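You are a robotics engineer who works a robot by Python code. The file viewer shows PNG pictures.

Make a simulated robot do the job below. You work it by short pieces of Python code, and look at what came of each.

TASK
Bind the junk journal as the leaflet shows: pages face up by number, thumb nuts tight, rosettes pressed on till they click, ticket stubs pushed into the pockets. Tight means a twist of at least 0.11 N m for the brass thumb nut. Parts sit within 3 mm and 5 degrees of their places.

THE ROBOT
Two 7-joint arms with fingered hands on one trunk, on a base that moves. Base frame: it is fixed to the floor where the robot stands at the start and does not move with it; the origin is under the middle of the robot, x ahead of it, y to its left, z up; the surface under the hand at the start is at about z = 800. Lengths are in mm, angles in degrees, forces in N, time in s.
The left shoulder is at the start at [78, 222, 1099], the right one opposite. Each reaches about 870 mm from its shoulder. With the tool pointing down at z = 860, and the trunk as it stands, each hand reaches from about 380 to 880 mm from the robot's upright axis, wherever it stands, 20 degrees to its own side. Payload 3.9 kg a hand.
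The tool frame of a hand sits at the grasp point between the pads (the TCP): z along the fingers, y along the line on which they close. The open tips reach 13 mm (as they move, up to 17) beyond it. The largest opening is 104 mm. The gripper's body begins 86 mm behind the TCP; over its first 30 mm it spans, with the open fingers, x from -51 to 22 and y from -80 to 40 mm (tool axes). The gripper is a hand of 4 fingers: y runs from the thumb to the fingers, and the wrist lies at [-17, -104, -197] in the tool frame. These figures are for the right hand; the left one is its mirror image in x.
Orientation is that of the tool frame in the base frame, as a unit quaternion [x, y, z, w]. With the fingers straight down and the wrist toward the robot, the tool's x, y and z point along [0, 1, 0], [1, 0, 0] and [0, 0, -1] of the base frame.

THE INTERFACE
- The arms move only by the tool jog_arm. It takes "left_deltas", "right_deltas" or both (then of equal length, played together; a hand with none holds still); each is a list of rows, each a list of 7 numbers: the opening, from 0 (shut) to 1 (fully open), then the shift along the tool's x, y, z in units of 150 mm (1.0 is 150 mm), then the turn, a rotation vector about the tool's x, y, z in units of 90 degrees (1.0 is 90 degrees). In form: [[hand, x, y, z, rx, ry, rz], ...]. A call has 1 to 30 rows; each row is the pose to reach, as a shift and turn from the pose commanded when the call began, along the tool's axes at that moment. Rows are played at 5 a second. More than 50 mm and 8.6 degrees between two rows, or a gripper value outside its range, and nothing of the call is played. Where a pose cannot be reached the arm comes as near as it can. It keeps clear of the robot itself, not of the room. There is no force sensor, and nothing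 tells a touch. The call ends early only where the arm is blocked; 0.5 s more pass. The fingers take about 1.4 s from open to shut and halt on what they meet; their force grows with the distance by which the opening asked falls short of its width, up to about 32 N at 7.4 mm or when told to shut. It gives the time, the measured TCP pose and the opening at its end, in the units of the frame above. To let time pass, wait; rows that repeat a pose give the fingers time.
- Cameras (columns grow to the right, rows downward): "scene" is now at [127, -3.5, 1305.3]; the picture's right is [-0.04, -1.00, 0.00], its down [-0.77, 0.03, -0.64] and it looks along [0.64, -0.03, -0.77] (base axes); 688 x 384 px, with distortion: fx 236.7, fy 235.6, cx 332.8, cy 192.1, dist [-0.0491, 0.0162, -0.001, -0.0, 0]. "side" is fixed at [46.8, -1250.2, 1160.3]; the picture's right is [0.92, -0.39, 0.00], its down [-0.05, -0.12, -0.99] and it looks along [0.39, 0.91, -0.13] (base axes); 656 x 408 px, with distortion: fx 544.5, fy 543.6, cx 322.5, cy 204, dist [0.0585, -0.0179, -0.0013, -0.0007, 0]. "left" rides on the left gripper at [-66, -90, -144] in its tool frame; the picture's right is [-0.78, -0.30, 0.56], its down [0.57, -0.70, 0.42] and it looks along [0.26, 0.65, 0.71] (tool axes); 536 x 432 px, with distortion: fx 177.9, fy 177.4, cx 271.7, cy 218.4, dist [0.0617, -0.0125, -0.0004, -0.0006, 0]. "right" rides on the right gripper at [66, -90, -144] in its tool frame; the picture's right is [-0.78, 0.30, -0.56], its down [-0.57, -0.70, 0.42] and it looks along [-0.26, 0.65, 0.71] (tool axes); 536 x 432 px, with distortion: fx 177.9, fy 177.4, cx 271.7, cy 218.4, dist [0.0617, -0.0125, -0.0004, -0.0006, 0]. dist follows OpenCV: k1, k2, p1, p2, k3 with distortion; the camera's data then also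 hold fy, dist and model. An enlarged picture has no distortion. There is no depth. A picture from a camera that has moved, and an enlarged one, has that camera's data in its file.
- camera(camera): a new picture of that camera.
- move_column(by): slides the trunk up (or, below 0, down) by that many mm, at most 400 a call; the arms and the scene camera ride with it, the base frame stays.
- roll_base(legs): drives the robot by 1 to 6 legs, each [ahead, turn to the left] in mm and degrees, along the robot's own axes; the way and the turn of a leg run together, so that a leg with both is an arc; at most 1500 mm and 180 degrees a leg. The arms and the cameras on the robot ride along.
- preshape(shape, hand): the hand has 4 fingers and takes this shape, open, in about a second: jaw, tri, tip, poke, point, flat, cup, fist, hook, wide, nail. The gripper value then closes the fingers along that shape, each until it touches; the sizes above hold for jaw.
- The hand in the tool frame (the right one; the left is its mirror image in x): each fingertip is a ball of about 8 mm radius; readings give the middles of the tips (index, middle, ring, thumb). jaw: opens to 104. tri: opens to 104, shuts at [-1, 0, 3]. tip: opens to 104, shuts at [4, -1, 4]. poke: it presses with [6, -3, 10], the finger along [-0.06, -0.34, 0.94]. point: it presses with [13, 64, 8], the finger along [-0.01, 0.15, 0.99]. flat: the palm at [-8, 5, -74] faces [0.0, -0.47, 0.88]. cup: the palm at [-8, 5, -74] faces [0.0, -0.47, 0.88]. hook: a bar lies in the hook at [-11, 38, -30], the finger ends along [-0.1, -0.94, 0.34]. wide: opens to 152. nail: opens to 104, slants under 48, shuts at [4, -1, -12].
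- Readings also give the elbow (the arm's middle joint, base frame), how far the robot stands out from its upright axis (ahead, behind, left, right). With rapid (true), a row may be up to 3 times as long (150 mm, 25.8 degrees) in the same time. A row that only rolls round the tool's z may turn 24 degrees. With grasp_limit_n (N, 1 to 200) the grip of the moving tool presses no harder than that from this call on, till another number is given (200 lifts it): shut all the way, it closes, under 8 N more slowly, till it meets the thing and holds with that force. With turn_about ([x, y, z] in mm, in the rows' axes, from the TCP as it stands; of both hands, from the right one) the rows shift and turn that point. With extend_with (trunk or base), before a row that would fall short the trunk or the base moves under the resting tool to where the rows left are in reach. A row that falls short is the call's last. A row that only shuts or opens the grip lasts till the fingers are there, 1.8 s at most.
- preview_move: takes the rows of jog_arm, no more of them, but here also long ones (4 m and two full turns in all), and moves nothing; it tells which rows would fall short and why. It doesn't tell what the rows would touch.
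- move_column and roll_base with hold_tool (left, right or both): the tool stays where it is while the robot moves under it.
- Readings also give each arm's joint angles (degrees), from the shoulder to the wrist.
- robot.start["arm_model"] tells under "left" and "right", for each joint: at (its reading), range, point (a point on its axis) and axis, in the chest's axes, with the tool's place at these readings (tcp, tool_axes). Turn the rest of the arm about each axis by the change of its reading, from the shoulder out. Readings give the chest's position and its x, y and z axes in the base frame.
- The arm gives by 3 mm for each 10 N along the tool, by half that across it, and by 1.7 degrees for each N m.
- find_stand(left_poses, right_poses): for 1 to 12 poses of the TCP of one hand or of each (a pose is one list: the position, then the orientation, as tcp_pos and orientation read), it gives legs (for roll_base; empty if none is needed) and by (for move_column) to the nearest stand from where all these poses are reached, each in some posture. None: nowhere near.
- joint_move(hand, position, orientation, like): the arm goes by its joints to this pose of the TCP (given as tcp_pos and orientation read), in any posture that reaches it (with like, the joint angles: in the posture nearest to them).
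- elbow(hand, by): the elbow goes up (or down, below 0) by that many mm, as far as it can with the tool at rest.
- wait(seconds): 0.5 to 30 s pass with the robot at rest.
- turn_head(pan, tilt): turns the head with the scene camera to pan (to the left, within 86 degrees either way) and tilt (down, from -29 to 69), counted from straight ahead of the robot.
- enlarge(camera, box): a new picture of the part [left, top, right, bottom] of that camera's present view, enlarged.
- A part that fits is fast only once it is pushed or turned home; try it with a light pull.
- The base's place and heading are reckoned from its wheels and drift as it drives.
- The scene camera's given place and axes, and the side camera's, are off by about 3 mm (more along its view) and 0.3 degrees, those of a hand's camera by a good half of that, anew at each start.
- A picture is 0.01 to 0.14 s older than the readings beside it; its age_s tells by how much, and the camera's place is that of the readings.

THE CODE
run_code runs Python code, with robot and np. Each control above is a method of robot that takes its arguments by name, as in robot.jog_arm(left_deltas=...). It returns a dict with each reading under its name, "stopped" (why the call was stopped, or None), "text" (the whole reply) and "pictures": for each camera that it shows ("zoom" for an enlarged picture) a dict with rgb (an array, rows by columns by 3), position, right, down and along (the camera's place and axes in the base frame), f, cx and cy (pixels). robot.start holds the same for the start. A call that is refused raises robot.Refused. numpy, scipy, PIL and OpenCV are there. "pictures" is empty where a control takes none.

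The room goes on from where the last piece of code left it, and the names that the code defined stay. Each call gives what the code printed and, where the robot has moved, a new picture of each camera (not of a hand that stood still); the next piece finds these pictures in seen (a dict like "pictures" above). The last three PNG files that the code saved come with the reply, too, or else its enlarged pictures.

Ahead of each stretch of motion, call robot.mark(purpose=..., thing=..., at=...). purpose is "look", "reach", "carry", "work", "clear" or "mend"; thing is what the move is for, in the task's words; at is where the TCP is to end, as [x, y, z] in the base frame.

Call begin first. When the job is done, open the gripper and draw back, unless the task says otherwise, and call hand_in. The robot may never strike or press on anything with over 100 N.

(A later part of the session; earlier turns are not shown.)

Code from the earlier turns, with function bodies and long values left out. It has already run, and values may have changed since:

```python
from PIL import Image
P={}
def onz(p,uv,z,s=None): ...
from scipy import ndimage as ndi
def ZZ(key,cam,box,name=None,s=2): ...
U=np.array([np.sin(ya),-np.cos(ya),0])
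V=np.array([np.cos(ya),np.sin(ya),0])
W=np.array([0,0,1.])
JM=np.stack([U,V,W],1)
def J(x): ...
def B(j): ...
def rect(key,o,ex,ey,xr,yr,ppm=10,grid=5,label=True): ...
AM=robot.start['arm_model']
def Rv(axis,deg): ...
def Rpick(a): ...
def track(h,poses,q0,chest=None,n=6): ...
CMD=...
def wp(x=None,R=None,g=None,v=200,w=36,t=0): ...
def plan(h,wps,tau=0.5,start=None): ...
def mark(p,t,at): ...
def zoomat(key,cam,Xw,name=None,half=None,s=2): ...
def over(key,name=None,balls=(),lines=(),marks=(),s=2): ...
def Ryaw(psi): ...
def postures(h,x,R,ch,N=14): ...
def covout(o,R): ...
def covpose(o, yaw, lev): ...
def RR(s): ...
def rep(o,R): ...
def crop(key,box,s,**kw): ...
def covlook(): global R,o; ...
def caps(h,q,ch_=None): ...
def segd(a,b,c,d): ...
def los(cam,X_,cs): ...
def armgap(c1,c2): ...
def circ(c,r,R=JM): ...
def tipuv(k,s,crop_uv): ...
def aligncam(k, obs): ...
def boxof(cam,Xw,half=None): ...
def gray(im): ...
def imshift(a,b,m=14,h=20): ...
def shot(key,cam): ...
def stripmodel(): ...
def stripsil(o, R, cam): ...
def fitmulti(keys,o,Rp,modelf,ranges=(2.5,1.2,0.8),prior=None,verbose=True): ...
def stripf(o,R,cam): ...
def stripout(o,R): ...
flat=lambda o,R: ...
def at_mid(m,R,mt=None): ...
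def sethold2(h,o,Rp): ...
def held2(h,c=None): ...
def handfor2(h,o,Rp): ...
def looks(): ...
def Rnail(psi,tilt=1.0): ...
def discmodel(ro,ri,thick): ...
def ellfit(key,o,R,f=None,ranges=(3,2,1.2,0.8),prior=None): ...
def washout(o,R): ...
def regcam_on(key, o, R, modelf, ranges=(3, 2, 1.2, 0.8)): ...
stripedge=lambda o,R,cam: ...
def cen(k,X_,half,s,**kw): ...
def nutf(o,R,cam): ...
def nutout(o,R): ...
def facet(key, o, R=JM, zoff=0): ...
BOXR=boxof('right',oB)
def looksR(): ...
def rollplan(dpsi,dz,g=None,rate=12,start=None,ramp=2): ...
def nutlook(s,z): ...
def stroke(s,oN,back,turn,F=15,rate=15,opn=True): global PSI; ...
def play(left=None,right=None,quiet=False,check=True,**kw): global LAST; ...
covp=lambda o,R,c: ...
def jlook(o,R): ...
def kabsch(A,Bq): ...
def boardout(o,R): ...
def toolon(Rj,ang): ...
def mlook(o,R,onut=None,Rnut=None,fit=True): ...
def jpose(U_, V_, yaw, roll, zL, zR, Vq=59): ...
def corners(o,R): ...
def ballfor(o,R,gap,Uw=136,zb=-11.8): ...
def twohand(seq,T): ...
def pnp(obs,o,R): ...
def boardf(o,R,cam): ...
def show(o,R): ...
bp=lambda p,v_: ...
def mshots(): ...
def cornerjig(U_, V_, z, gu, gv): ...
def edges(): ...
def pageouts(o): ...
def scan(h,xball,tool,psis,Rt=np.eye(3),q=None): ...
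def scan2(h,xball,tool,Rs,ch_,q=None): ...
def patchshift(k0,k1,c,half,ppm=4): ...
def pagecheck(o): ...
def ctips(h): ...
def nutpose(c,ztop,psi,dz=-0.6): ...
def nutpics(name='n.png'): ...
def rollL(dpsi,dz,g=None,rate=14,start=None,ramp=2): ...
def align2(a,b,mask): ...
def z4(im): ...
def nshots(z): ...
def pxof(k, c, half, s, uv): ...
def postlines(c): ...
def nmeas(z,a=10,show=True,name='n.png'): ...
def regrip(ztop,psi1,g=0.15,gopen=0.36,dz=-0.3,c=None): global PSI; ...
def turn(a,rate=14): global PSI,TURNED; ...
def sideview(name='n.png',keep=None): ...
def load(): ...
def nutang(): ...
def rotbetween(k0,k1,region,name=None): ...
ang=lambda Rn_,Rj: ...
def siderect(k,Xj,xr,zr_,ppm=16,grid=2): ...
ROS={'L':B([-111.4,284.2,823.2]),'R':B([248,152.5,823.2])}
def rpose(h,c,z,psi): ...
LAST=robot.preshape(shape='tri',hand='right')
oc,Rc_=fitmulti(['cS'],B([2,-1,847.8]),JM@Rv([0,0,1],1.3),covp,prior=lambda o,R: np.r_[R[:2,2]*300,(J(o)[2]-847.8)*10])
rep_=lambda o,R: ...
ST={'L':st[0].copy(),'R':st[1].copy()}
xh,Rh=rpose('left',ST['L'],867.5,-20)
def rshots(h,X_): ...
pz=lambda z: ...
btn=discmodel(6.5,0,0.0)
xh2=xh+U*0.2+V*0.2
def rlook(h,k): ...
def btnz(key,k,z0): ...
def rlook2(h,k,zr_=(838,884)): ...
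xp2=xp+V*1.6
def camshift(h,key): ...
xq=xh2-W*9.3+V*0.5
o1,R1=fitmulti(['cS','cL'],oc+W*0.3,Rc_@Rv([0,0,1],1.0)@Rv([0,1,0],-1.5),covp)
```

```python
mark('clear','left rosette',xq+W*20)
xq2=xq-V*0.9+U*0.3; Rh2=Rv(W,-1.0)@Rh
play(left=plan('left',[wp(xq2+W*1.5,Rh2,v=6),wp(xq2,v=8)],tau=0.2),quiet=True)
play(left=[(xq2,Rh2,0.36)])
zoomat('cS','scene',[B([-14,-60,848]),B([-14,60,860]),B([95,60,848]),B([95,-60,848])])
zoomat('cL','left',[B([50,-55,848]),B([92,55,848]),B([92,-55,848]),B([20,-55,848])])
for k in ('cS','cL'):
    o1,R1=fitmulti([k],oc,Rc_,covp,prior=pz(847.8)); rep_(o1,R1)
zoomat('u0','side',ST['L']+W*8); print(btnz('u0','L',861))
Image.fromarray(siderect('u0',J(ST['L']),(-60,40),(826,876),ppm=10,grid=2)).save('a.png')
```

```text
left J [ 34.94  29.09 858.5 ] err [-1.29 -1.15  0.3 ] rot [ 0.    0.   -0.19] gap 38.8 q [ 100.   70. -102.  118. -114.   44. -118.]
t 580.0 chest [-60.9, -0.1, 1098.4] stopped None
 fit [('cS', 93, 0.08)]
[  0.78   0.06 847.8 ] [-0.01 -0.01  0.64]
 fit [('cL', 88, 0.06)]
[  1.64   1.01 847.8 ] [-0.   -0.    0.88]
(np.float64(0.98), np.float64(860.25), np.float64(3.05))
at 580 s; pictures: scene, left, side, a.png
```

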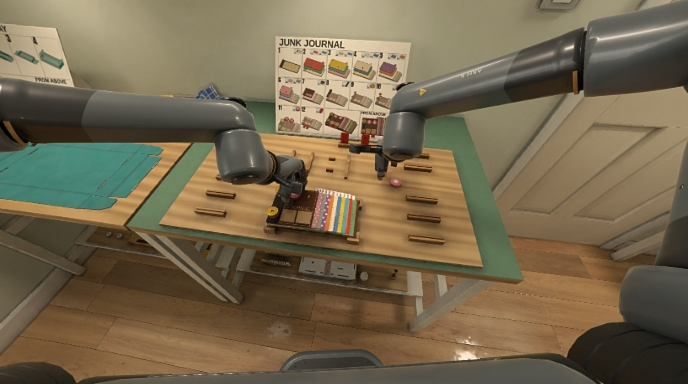

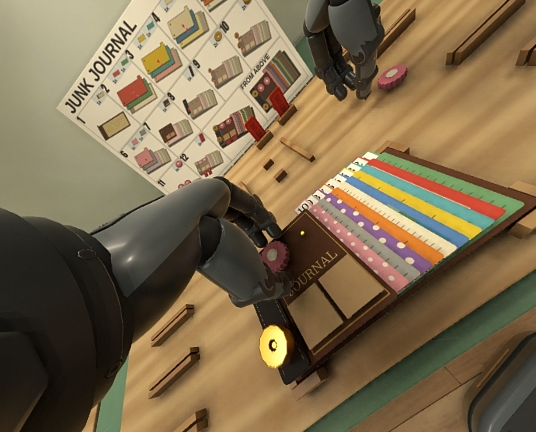

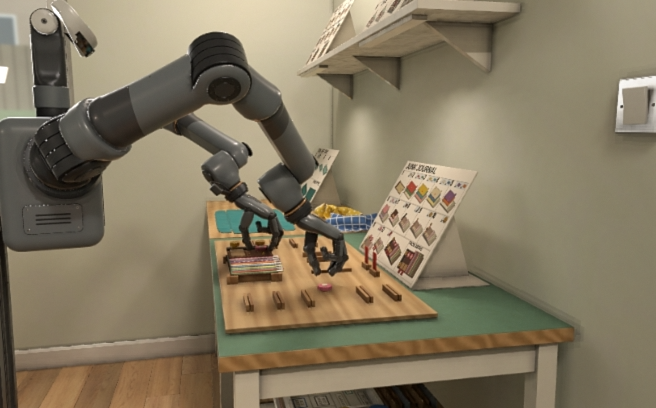

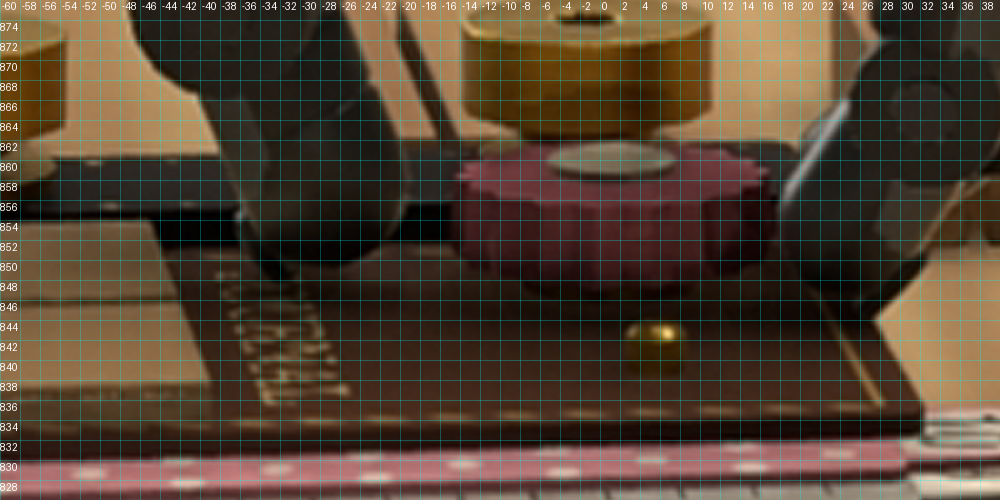

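```python
ST={**robot.start,'L':ST['L'],'R':ST['R']}
print(np.array(AM['left']['range']).T, np.array(AM['right']['range']).T)
ch=np.array(LAST['chest position'])
def Rl_pick(a,p=0):   # a: lean from the left (0 = from above)
    return Rv(U,p)@Rpick(90+a)
for u in (131,196):
    print('left pick',u,scan2('left',B([u,286,860]),np.zeros(3),[(a,Rl_pick(a)) for a in (0,15,30,45,60)],ch))
    print('right pick',u,scan2('right',B([u,286,860]),np.zeros(3),[(a,Rl_pick(a)) for a in (0,-15,-30,-45,-60)],ch))
def Rinsb(beta,pitch):  # beta: fingers point to the far left by beta; pitch: nose down about U
    z=np.cos(np.radians(beta))*V-np.sin(np.radians(beta))*U; y=-W; return Rv(U,-pitch)@np.stack([np.cross(y,z),y,z],1)
for dz in (0,60,120):
  for u in (34,71):
    for h,bs in (('right',(0,15,30,45,60)),('left',(0,-15,-30,-45))):
        out=[]
        for b in bs:
            ps_=postures(h,B([u,-70,852]),Rinsb(b,10),ch+W*dz,N=6); out.append('%d:%s'%(b,int(ps_[0][0]) if ps_ else 'X'))
        print(dz,u,h,out)
```

```text
[[ -66.  -23. -147.    2. -164. -115. -172.]
 [ 170.  147.  147.  144.  164.  115.  172.]] [[ -66.  -23. -147.    2. -164. -115. -172.]
 [ 170.  147.  147.  144.  164.  115.  172.]]
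left pick 131 0:25/48 15:20/42 30:11/38 45:X/40 60:X/46
right pick 131 0:47/52 -15:54/42 -30:52/31 -45:39/21 -60:16/23
left pick 196 0:21/50 15:24/42 30:17/36 45:4/34 60:X/40
right pick 196 0:46/50 -15:49/40 -30:43/30 -45:27/24 -60:9/30
0 34 right ['0:27', '15:31', '30:21', '45:6', '60:13']
0 34 left ['0:0', '-15:X', '-30:2', '-45:X']
0 71 right ['0:6', '15:23', '30:13', '45:6', '60:5']
0 71 left ['0:4', '-15:X', '-30:0', '-45:7']
60 34 right ['0:24', '15:23', '30:22', '45:15', '60:13']
60 34 left ['0:2', '-15:2', '-30:9', '-45:17']
60 71 right ['0:25', '15:28', '30:16', '45:10', '60:15']
60 71 left ['0:5', '-15:0', '-30:7', '-45:15']
120 34 right ['0:18', '15:28', '30:29', '45:24', '60:23']
120 34 left ['0:11', '-15:9', '-30:18', '-45:26']
120 71 right ['0:20', '15:22', '30:24', '45:20', '60:19']
120 71 left ['0:14', '-15:10', '-30:16', '-45:23']
at 580 s; pictures: none, as the robot has not moved
```

```python
print('now',LAST['right_joint angles'],LAST['left_joint angles'])
for dz in (0,50):
  for u in (34,71):
    for b in (0,15,30):
        ps_=postures('right',B([u,-70,852]),Rinsb(b,10),ch+W*dz,N=10)
        print(dz,u,b,[(int(m),q.round().astype(int).tolist(),J(el).round().astype(int).tolist()) for m,q,el in ps_[:3]])
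for f in ['fingers','handpts','handmodel','hull']:
    if f in globals(): print(f,globals()[f])
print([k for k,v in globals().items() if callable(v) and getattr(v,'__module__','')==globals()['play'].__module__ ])
```

```text
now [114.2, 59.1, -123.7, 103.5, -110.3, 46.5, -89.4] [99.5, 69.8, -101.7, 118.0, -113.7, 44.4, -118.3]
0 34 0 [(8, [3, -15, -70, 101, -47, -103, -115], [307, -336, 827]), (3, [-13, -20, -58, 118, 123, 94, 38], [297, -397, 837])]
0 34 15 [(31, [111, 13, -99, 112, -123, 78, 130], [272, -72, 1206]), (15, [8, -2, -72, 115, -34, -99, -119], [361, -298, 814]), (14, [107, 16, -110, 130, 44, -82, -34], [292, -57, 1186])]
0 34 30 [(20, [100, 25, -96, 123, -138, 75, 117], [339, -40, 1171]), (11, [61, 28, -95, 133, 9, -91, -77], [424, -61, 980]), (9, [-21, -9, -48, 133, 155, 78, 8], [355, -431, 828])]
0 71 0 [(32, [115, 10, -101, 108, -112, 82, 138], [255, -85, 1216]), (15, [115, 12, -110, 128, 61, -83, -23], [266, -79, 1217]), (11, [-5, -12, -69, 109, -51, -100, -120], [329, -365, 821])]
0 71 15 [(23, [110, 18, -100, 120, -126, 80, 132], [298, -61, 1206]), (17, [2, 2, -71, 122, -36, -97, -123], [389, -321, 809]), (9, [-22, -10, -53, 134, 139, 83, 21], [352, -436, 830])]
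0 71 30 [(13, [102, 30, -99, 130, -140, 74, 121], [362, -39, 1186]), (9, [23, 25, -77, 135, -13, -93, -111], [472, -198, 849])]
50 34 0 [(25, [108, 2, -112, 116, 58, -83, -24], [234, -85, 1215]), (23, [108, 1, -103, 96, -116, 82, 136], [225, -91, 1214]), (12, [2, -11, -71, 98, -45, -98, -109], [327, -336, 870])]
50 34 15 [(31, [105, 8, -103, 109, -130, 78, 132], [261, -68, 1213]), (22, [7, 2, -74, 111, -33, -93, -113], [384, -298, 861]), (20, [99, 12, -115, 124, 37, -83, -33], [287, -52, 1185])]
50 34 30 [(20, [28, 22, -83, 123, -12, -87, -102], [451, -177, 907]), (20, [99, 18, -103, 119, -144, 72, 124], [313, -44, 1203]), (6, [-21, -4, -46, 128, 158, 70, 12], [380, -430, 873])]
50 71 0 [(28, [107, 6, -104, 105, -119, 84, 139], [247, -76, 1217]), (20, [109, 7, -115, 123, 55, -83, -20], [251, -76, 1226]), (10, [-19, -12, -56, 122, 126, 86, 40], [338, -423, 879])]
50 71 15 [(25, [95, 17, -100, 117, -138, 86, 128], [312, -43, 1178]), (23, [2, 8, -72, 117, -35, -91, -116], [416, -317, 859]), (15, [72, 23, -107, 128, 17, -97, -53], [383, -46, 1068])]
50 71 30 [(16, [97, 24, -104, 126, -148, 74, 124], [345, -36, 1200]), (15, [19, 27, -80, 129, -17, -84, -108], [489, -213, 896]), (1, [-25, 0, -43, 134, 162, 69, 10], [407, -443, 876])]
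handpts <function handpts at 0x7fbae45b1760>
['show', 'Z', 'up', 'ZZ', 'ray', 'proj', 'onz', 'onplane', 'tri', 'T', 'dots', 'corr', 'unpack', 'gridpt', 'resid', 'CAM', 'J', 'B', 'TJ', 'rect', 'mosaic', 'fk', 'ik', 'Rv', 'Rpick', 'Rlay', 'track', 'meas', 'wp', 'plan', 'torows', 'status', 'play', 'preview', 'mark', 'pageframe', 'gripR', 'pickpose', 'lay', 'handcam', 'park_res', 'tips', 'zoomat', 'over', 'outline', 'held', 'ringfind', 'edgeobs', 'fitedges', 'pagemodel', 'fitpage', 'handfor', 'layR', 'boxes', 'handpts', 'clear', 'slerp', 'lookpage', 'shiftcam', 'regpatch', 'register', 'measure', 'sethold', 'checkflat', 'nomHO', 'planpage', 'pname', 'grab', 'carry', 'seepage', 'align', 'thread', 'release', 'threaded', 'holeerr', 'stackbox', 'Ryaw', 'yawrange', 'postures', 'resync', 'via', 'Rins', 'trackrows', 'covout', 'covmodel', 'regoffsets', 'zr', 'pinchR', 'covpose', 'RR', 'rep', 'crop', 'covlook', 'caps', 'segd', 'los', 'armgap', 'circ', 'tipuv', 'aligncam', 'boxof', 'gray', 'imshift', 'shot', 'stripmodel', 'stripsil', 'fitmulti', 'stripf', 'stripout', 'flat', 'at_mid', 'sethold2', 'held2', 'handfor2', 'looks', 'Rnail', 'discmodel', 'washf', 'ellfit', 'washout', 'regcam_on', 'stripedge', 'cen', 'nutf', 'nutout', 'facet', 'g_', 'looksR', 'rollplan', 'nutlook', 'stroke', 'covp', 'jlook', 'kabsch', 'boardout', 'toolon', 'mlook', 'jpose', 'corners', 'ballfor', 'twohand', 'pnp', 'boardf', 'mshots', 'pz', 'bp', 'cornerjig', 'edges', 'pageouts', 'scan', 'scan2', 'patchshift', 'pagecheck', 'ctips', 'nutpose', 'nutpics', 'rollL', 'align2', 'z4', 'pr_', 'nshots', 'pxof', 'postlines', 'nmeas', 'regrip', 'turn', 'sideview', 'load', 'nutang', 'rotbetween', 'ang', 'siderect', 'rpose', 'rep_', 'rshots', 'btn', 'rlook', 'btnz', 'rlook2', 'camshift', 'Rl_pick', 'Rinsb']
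at 580 s; pictures: none, as the robot has not moved
```

```python
def stubR(az,el,roll):
    # columns: e2 (right), e1 (to the clipped end), n (printed face). az: e1 from +V to the left; el: e1 up; roll about e1
    return JM@Rv([0,0,1],az)@Rv([1,0,0],el)@Rv([0,1,0],roll)
def giveR(a): a=np.radians(a); z=np.array([np.sin(a),-np.cos(a),0]); y=np.array([0,0,-1.]); return np.stack([np.cross(y,z),y,z],1)
def recvR(b): b=np.radians(b); z=np.array([-np.sin(b),np.cos(b),0]); y=np.array([0,0,-1.]); return np.stack([np.cross(y,z),y,z],1)
Rhold=stubR(0,90,0); print(np.abs(Rhold@giveR(15)-Rl_pick(15)).max(), np.abs(stubR(0,-10,0)@recvR(15)-Rinsb(15,10)).max())
qR0=track('right',[(B([71,31,900]),Ryaw(-12))],LAST['right_joint angles'],ch)[0][0]; print(qR0.round())
for b in (0,15,30,45):
    o=track('right',[(B([150,60,930]),Rinsb(b,45)),(B([90,-40,900]),Rinsb(b,25)),(B([34,-75,852]),Rinsb(b,15))],qR0,ch,n=10)
    print(b,[(q.round().astype(int).tolist(),round(w,1),int(m)) for q,w,m,el in o])
for az,el,roll in ((90,0,0),(90,20,0),(90,20,-45),(90,30,-90),(60,20,0),(60,20,-30),(60,30,-60),(45,20,0),(45,0,0)):
    Rs=stubR(az,el,roll); c=B([130,120,930])
    for a in (0,20):
        q0=track('left',[(B([131,286,900]),Rl_pick(a))],LAST['left_joint angles'],ch)[0][0]
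        q,w,m,_=track('left',[(c+Rs[:,1]*20,Rs@giveR(a))],q0,ch,n=10)[0]; print((az,el,roll),'L',a,q.round().astype(int).tolist(),round(w,1),int(m))
    for b in (15,35):
        o=track('right',[(c-Rs[:,1]*20,Rs@recvR(b)),(B([34,-85,870]),Rinsb(b,15))],qR0,ch,n=12); print('      R',b,[(q.round().astype(int).tolist(),round(w,1),int(m)) for q,w,m,el in o])
```

```text
2.220446049250313e-16 1.1102230246251565e-16
[ 111.   39.  -97.  103. -106.   74.  -77.]
0 [([103, 51, -92, 100, -80, 76, 78], np.float64(0.0), 32), ([113, 30, -96, 112, -99, 75, 117], np.float64(0.0), 32), ([115, 8, -100, 101, -106, 78, 132], np.float64(0.0), 30)]
15 [([94, 61, -85, 107, -81, 68, 65], np.float64(0.0), 35), ([105, 41, -91, 122, -109, 70, 108], np.float64(0.0), 21), ([110, 16, -97, 113, -120, 75, 126], np.float64(0.0), 22)]
30 [([84, 69, -78, 110, -77, 60, 48], np.float64(0.0), 33), ([93, 52, -84, 130, -117, 63, 93], np.float64(0.0), 14), ([101, 27, -95, 123, -133, 70, 116], np.float64(0.0), 14)]
45 [([73, 74, -73, 111, -67, 53, 24], np.float64(0.0), 33), ([74, 62, -73, 132, -117, 53, 69], np.float64(0.0), 11), ([81, 41, -86, 130, -143, 63, 91], np.float64(0.0), 11)]
(90, 0, 0) L 0 [62, 51, -66, 75, -47, 65, -83] 0.0 28
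(90, 0, 0) L 20 [55, 59, -61, 92, -59, 46, -59] 0.0 29
      R 15 [([56, 63, -64, 84, -44, 62, -83], np.float64(0.0), 42), ([111, 17, -95, 114, -118, 77, 126], np.float64(0.0), 12)]
      R 35 [([67, 53, -74, 64, -38, 82, -101], np.float64(0.0), 32), ([93, 32, -88, 128, -136, 73, 106], np.float64(0.0), 11)]
(90, 20, 0) L 0 [77, 53, -76, 77, -58, 69, -69] 0.0 31
(90, 20, 0) L 20 [73, 60, -72, 94, -74, 54, -42] 0.0 32
      R 15 [([39, 54, -49, 80, -38, 62, -99], np.float64(0.0), 41), ([110, 17, -94, 114, -118, 78, 126], np.float64(0.0), 9)]
      R 35 [([53, 47, -60, 60, -34, 82, -115], np.float64(0.0), 32), ([90, 33, -86, 128, -137, 74, 104], np.float64(0.0), 9)]
(90, 20, -45) L 0 [61, 60, -62, 93, -74, 43, -97] 0.0 30
(90, 20, -45) L 20 [53, 64, -63, 102, -81, 21, -81] 0.0 27
      R 15 [([19, 49, -29, 96, -64, 36, -118], np.float64(0.0), 35), ([112, 17, -95, 114, -117, 76, 126], np.float64(61.3), 0)]
      R 35 [([34, 56, -38, 90, -63, 49, -122], np.float64(0.0), 38), ([93, 32, -88, 128, -136, 72, 107], np.float64(0.0), 8)]
(90, 30, -90) L 0 [40, 51, -40, 95, -82, 35, -147] 0.0 25
(90, 30, -90) L 20 [21, 24, -16, 89, -84, 46, -162] 0.0 10
      R 15 [([43, 64, -73, 96, -106, -39, -85], np.float64(0.0), 21), ([8, -7, -72, 117, -31, -106, -122], np.float64(0.0), 9)]
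      R 35 [([42, 71, -64, 105, -102, -16, -98], np.float64(0.0), 23), ([50, 29, -85, 137, 10, -91, -90], np.float64(0.0), 6)]
(60, 20, 0) L 0 [85, 35, -84, 46, -49, 91, -106] 0.0 24
(60, 20, 0) L 20 [76, 49, -73, 70, -58, 72, -85] 0.0 27
      R 15 [([25, 63, -46, 107, -50, 20, -79], np.float64(0.0), 37), ([84, 20, -95, 131, 38, -98, -51], np.float64(0.0), 4)]
      R 35 [([31, 58, -45, 94, -45, 45, -95], np.float64(0.0), 40), ([93, 32, -88, 128, -136, 72, 107], np.float64(0.0), 9)]
(60, 20, -30) L 0 [71, 42, -64, 60, -60, 76, -125] 0.0 24
(60, 20, -30) L 20 [55, 47, -52, 75, -63, 62, -112] 0.0 23
      R 15 [([17, 57, -29, 115, -121, 23, -36], np.float64(0.0), 27), ([112, 17, -95, 114, -117, 76, 127], np.float64(41.8), 0)]
      R 35 [([43, 73, -59, 108, -68, 18, -82], np.float64(0.0), 34), ([96, 32, -90, 128, -135, 70, 109], np.float64(0.0), 9)]
(60, 30, -60) L 0 [57, 40, -45, 69, -73, 69, -149] 0.0 22
(60, 30, -60) L 20 [42, 34, -30, 72, -74, 66, -145] 0.0 19
      R 15 [([-9, 9, -11, 112, -128, 19, -103], np.float64(0.0), 10), ([95, 19, -86, 116, -128, 89, 118], np.float64(480.3), 0)]
      R 35 [([5, 34, -14, 118, -139, 36, -74], np.float64(0.0), 20), ([100, 31, -92, 127, -134, 68, 112], np.float64(43.6), 0)]
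(45, 20, 0) L 0 [90, 19, -97, 19, -41, 104, -128] 0.0 4
(45, 20, 0) L 20 [80, 40, -77, 55, -53, 83, -103] 0.0 24
      R 15 [([23, 62, -38, 115, -114, 16, -10], np.float64(0.0), 29), ([112, 17, -95, 114, -117, 76, 127], np.float64(0.0), 0)]
      R 35 [([27, 64, -47, 106, -52, 23, -82], np.float64(0.0), 37), ([56, 31, -88, 138, 13, -89, -84], np.float64(0.0), 2)]
(45, 0, 0) L 0 [92, 11, -147, 16, 49, 115, -139] 349.0 0
(45, 0, 0) L 20 [77, 30, -81, 36, -36, 94, -110] 0.0 20
      R 15 [([59, 77, -67, 117, -101, 27, 8], np.float64(0.0), 27), ([112, 17, -95, 114, -117, 76, 127], np.float64(0.0), 12)]
      R 35 [([50, 74, -61, 106, -61, 34, -50], np.float64(0.0), 37), ([96, 32, -90, 128, -135, 71, 109], np.float64(0.0), 11)]
at 580 s; pictures: none, as the robot has not moved
```

```python
X_=B([292,143,824.5]); zoomat('qS','scene',X_); zoomat('qD','side',X_); zoomat('qL','left',X_)
def blob(k,X0,z,r=14):
    im=rect(k,np.array([X0[0],X0[1],z]),U,V,(-r,r),(-r,r),ppm=10,grid=0).astype(float); m=(im[...,1]>0.80*im[...,0])&(im[...,2]>0.60*im[...,0])&(im[...,0]>90)
    lab,n=ndi.label(ndi.binary_opening(m,iterations=3)); i=np.argmax(ndi.sum(m,lab,range(1,n+1)))+1; yy,xx=np.nonzero(lab==i)
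    return J(np.array([X0[0],X0[1],z])+U*(xx.mean()/10-r)+V*(r-yy.mean()/10)),round(2*np.sqrt(len(xx)/np.pi)/10,1)
for k in ('qS','qL'): print(k,blob(k,X_,824.5))
Image.fromarray(np.hstack([rect(k,X_,U,V,(-20,60),(-40,40),ppm=6,grid=5) for k in ('qS','qL')]+[siderect('qD',(292,143),(-20,20),(800,840),ppm=12,grid=2)])).save('a.png')
```

```text
qS (array([292.58, 141.18, 824.5 ]), np.float64(12.5))
qL (array([294.9 , 144.34, 824.5 ]), np.float64(13.1))
at 580 s; pictures: a.png
```

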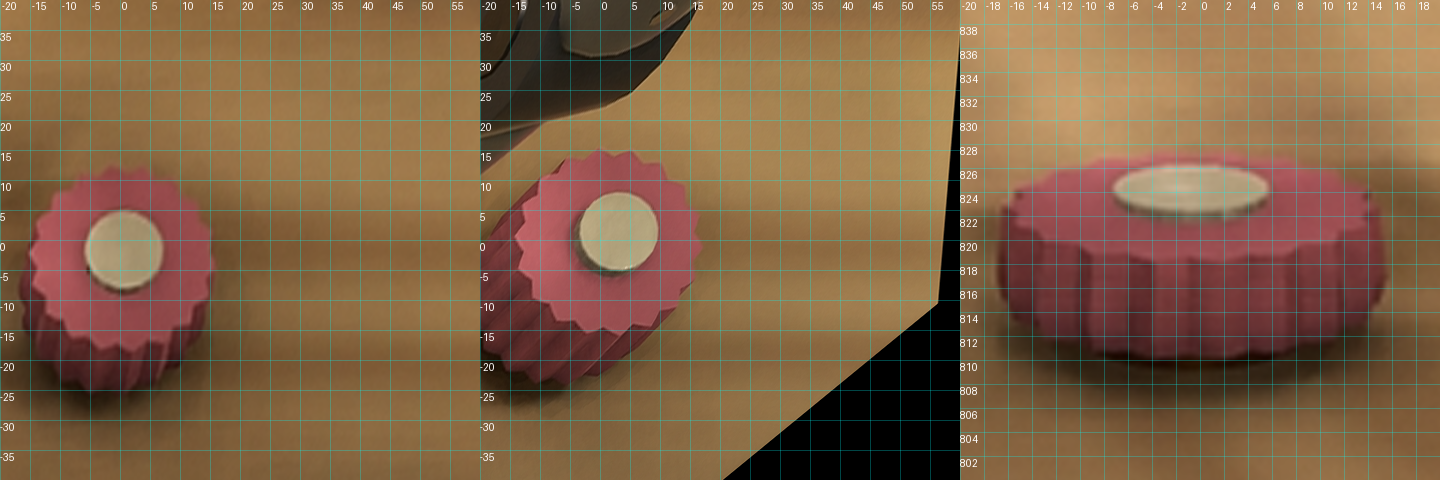

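```python
ROS['R']=B([291.8,142.0,823.2]); AX=np.array([-1.5,0,0.])
xr2,Rr=rpose('right',ROS['R'],822.3,-12)
STUB={1:B([131.0,286.1,867.6]),2:B([196.1,286.1,867.6])}
Rg=Rl_pick(0); CX=np.array([1.5,-0.3,0])
def stubgrip(i,dz=0): return STUB[i]+W*(-6.3+dz)-Rg@CX
mark('mend','right rosette',xr2)
x0=CMD['left'][0]; x1=CMD['right'][0]
pl=plan('left',[wp(x0+W*40,v=100),wp(stubgrip(1,45)-V*15,Rg,0.22,v=220),wp(stubgrip(1,26),v=80)])
pr=plan('right',[wp(np.r_[xr2[:2],x1[2]],g=0.45,v=70),wp(xr2,v=35)],tau=0.4)
play(left=pl,right=pr)
zoomat('sR','side',ROS['R'],half=30); ZZ('ihR','right',BOXR)
Image.fromarray(np.hstack([siderect('sR',J(ROS['R']),(-45,45),(800,843),ppm=10,grid=5),P['ihR']['rgb'][:430]])).save('a.png')
zoomat('cS','scene',[B([-14,-60,848]),B([-14,60,860]),B([95,60,848]),B([95,-60,848])])
oc,Rc_=fitmulti(['cS'],oc,Rc_,covp,prior=pz(847.8)); rep_(oc,Rc_); ST['R']=oc+Rc_@[70.8,31,3.8]; print(J(ST['R']))
over('cS','b.png',marks=[ST['R'],oc+Rc_@[33.5,31,12.4]])
```

```text
left J [131.99 285.62 887.4 ] err [-0.51 -0.78  0.1 ] rot [-0.18  0.15 -0.23] gap 22.3 q [  95.   20.  -92.   39.  -92.   50. -146.]
right J [290.91 142.57 823.9 ] err [0.61 0.54 1.6 ] rot [ 0.48  0.04 -0.18] gap 44.8 q [ 113.   66. -127.  108. -116.   44.  -88.]
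t 582.9 chest [-60.8, -0.2, 1097.9] stopped None
 fit [('cS', 98, 0.1)]
[  0.73   0.23 847.8 ] [-0.02 -0.    0.64]
[ 71.18  32.02 851.6 ]
at 583 s; pictures: scene, right, left, side, a.png, b.png
```

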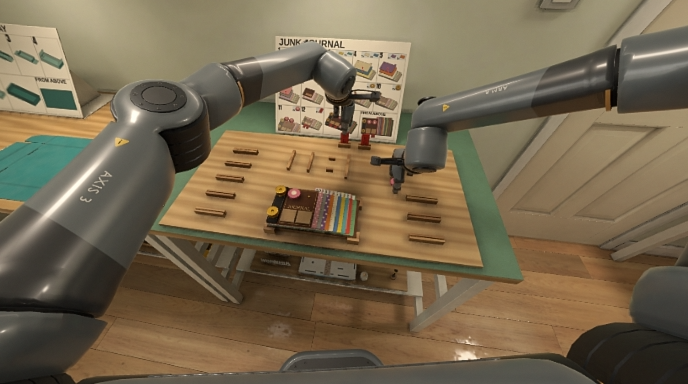

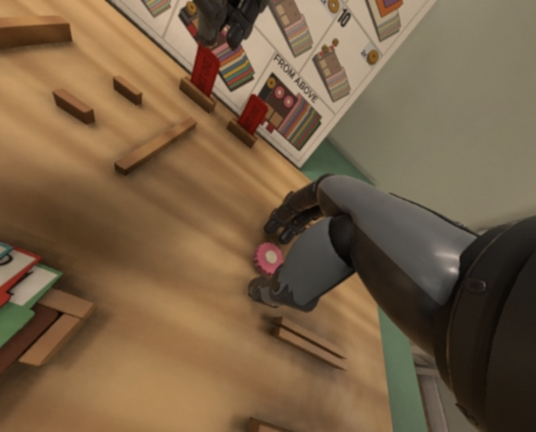

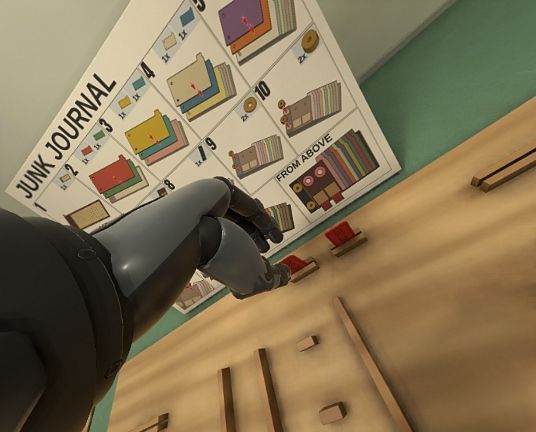

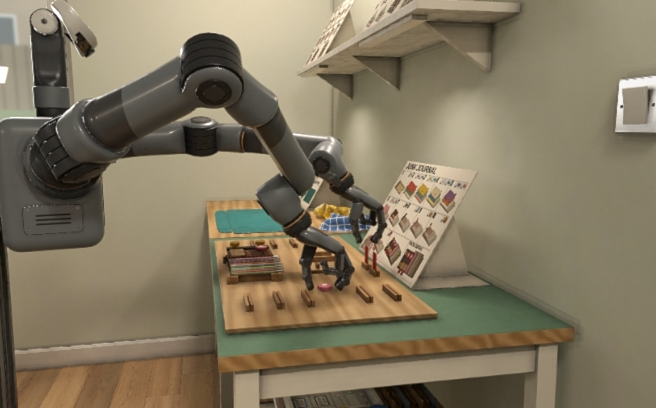

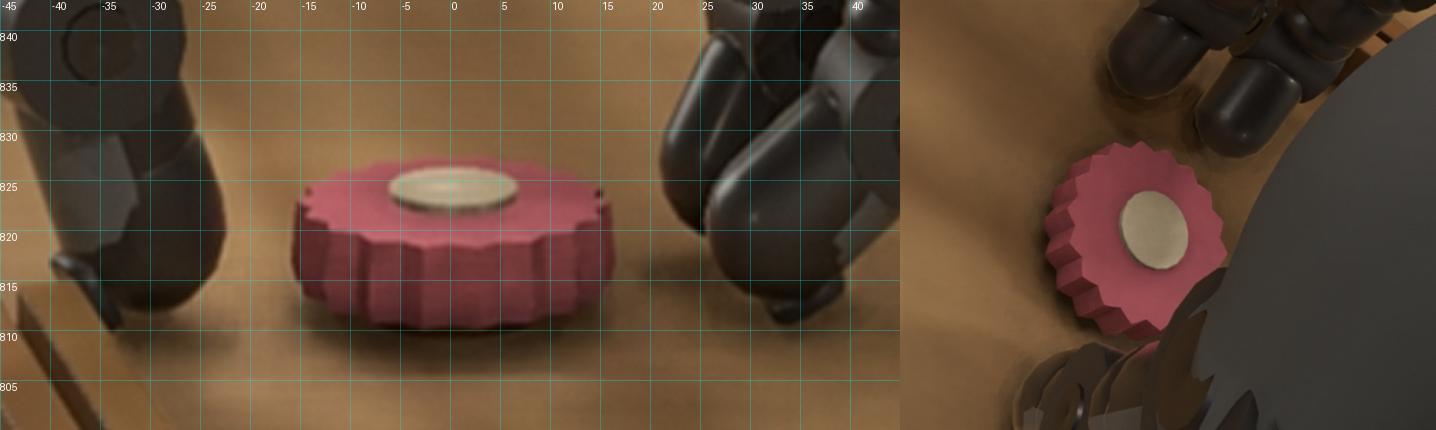

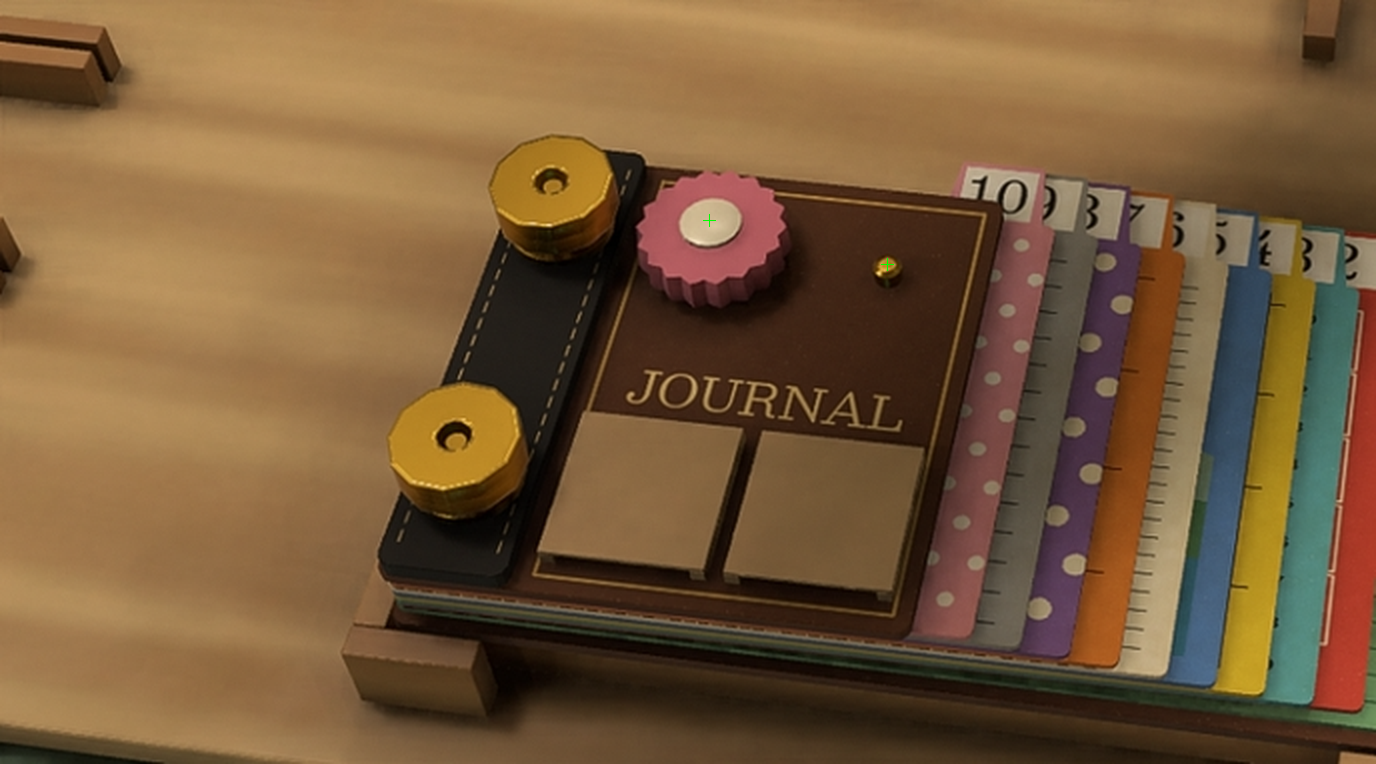

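```python
play(right=[(xr2,Rr,0.16)],grasp_limit_n=5,quiet=True); print(LAST['right_fingertips'])
ZZ('ihR0','right',BOXR)
xhR,RhR=rpose('right',ST['R']-U*0.8-V*0.8,866.3,-12)
mark('carry','right rosette',xhR-W*8)
play(right=plan('right',[wp(xr2+W*14,v=50)],tau=0.2),quiet=True)
ZZ('ihR','right',BOXR); im=P['ihR']['rgb'].astype(float); pink=((im[...,0]>1.35*im[...,1])&(im[...,2]>0.95*im[...,1])&(im[...,0]>90)); 
im0=P['ihR0']['rgb'].astype(float); pink0=((im0[...,0]>1.35*im0[...,1])&(im0[...,2]>0.95*im0[...,1])&(im0[...,0]>90)); ov=(pink&pink0).sum()/max(1,pink0.sum()); print('overlap',ov,pink0.sum())
Image.fromarray(np.hstack([P['ihR0']['rgb'][:430],P['ihR']['rgb'][:430]])).save('c.png')
if ov>0.85:
    play(right=plan('right',[wp(xr2+(xhR-xr2)*[0.15,0.15,0]+W*55,v=130),wp(xhR+W*22+U*8,RhR,v=200),wp(xhR+W*10,v=70),wp(xhR,v=40)],tau=0.5))
    rshots('right',ST['R']+W*8)
    Image.fromarray(np.hstack([siderect('pD',J(ST['R']),(-32,32),(840,880),ppm=14,grid=2),cen('pS',ST['R']+W*8,280,2)])).save('a.png')
    over('pW','b.png',marks=[ST['L'],ST['R']],lines=covout(oc,Rc_)[:1])
```

```text
[[8.8, 19.6, 4.0], [-10.8, 19.6, 3.0], [-29.7, -6.8, -57.6], [0.1, -18.7, 2.6]]
overlap 0.9658435264251096 12999
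right J [ 71.17  31.32 866.1 ] err [ 2.28  0.07 -0.2 ] rot [ 0.48  0.04 -0.25] gap 24.2 q [ 118.   33. -109.  102. -103.   65.  -70.]
t 587.8 chest [-60.9, -0.1, 1098.8] stopped None
at 588 s; pictures: scene, right, side, c.png, a.png, b.png
```

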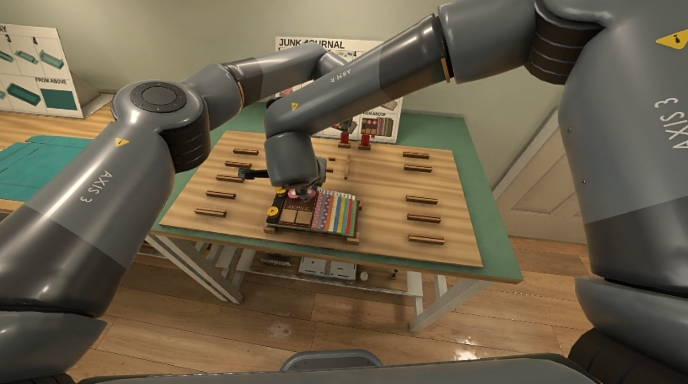

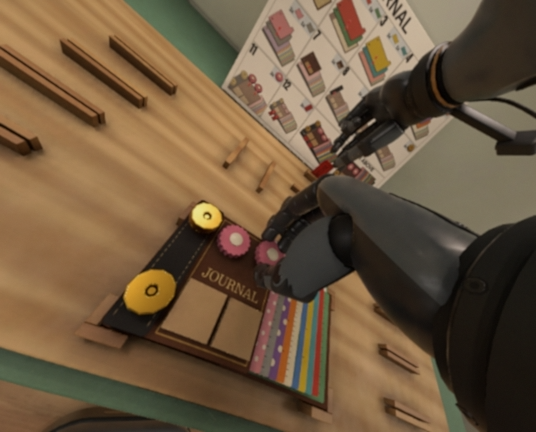

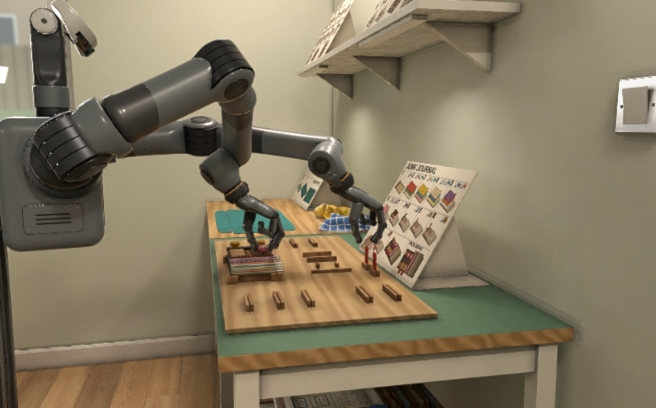

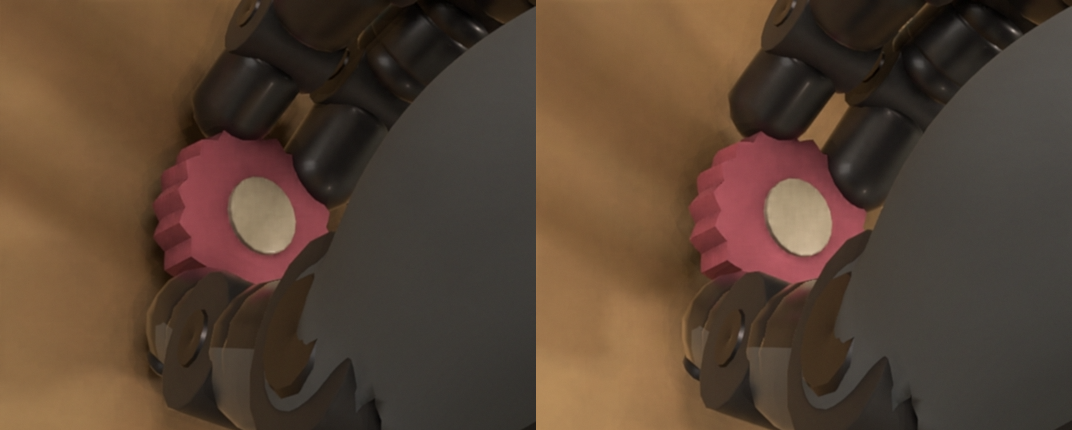

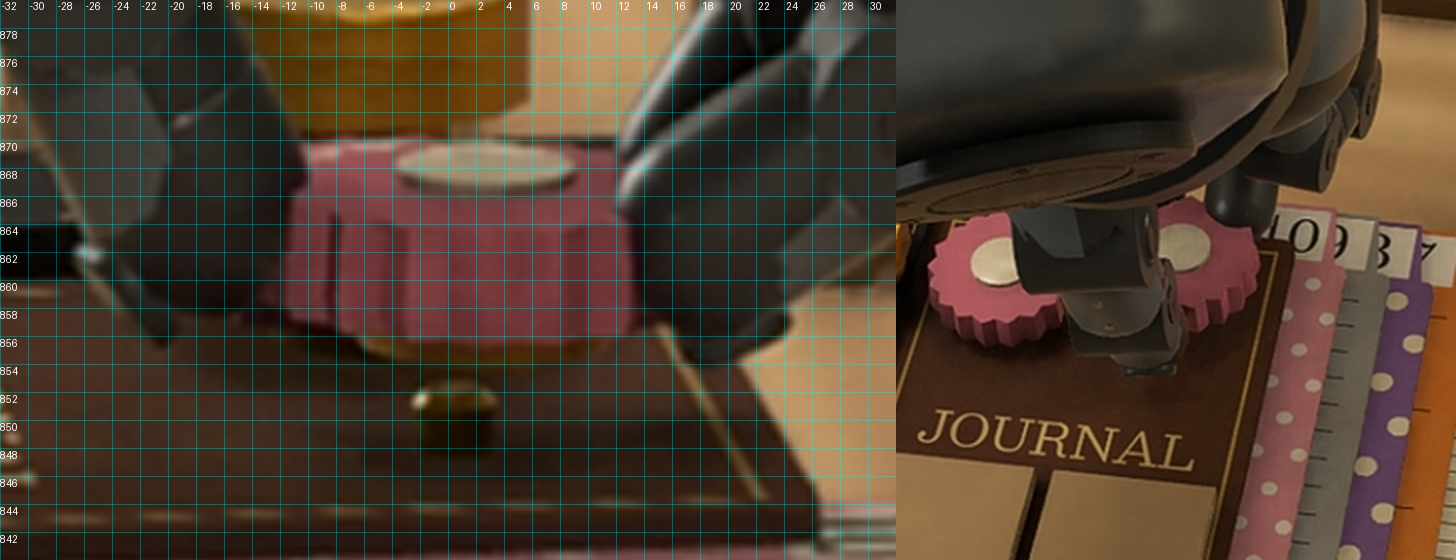

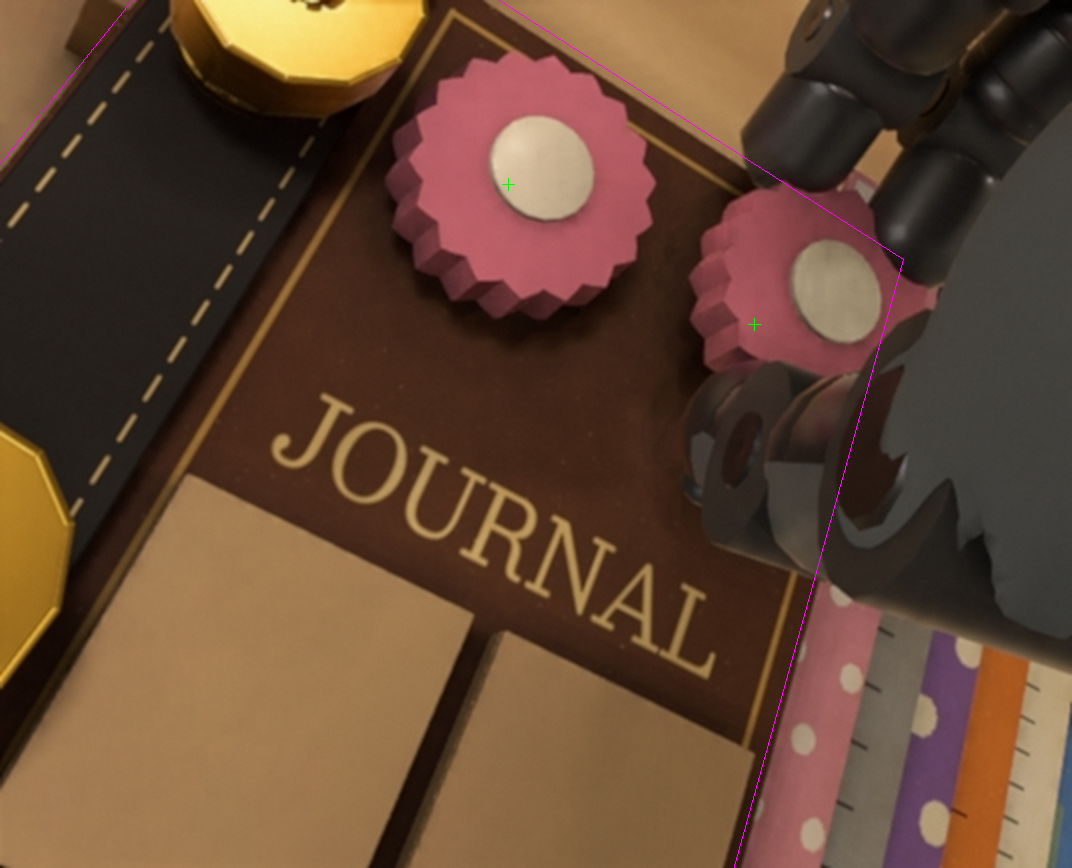

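```python
b1,_=fitmulti(['pW'],onz(P['pW'],(542,167),860.1,2),JM,btn,ranges=(1.0,0.6),prior=pz(860.1))
b2,_=fitmulti(['pW'],onz(P['pW'],(836,290),867.9,2),JM,btn,ranges=(1.0,0.6),prior=pz(867.9))
print(J(b1),J(b2),'offset from stud',JM.T@(b2-b1-Rc_@[37.3,0,0]))
Image.fromarray(np.hstack([rect('pS',B([0,0,860.1]),U,V,(14,54),(11,51),ppm=14,grid=2),rect('pS',B([0,0,867.9]),U,V,(51,91),(11,51),ppm=14,grid=2)])).save('a.png')
```

```text
fit [('pW', 36, 0.02)]
 fit [('pW', 36, 0.04)]
[ 34.92  30.39 860.1 ] [ 73.02  32.97 867.9 ] offset from stud [0.8  2.17 7.8 ]
at 588 s; pictures: a.png
```

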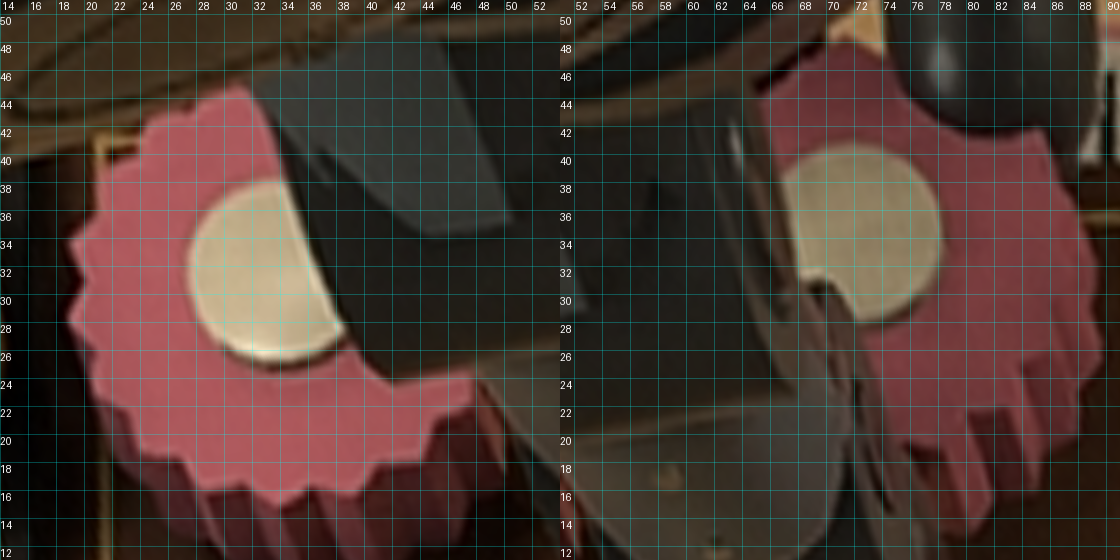

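```python
xh3=xhR-U*0.75-V*2.15
mark('carry','right rosette',xh3-W*7.4)
play(right=plan('right',[wp(xh3-W*1.0,v=10),wp(xh3-W*7.4,v=9)],tau=0.25))
rlook('right','R'); a0=np.array(Image.open('a.png')); z_=btnz('pD','R',861); print(z_)
if z_[1]<862.3 and abs(z_[0])<1.5:
    play(right=[(xh3-W*7.4,RhR,0.38)],quiet=True)
    rlook('right','R'); Image.fromarray(np.vstack([a0,np.array(Image.open('a.png'))])).save('a.png'); print(btnz('pD','R',861))
```

```text
right J [ 69.49  27.84 860.5 ] err [ 1.35 -1.26  1.6 ] rot [ 0.48  0.04 -0.18] gap 24.2 q [ 119.   32. -110.  102. -103.   64.  -69.]
t 589.4 chest [-59.6, -0.6, 1097.1] stopped None
[[8.8, 19.6, 4.0], [-11.6, 17.7, 2.6], [-31.0, -4.6, -61.9], [-0.2, -17.8, 2.1]]
(np.float64(-0.27), np.float64(861.57), np.float64(3.2))
[[8.2, 26.7, 3.9], [-11.2, 27.3, 3.1], [-30.7, -7.0, -54.3], [0.0, -28.1, 3.4]]
(np.float64(0.01), np.float64(861.58), np.float64(3.15))
at 591 s; pictures: scene, right, side, a.png
```

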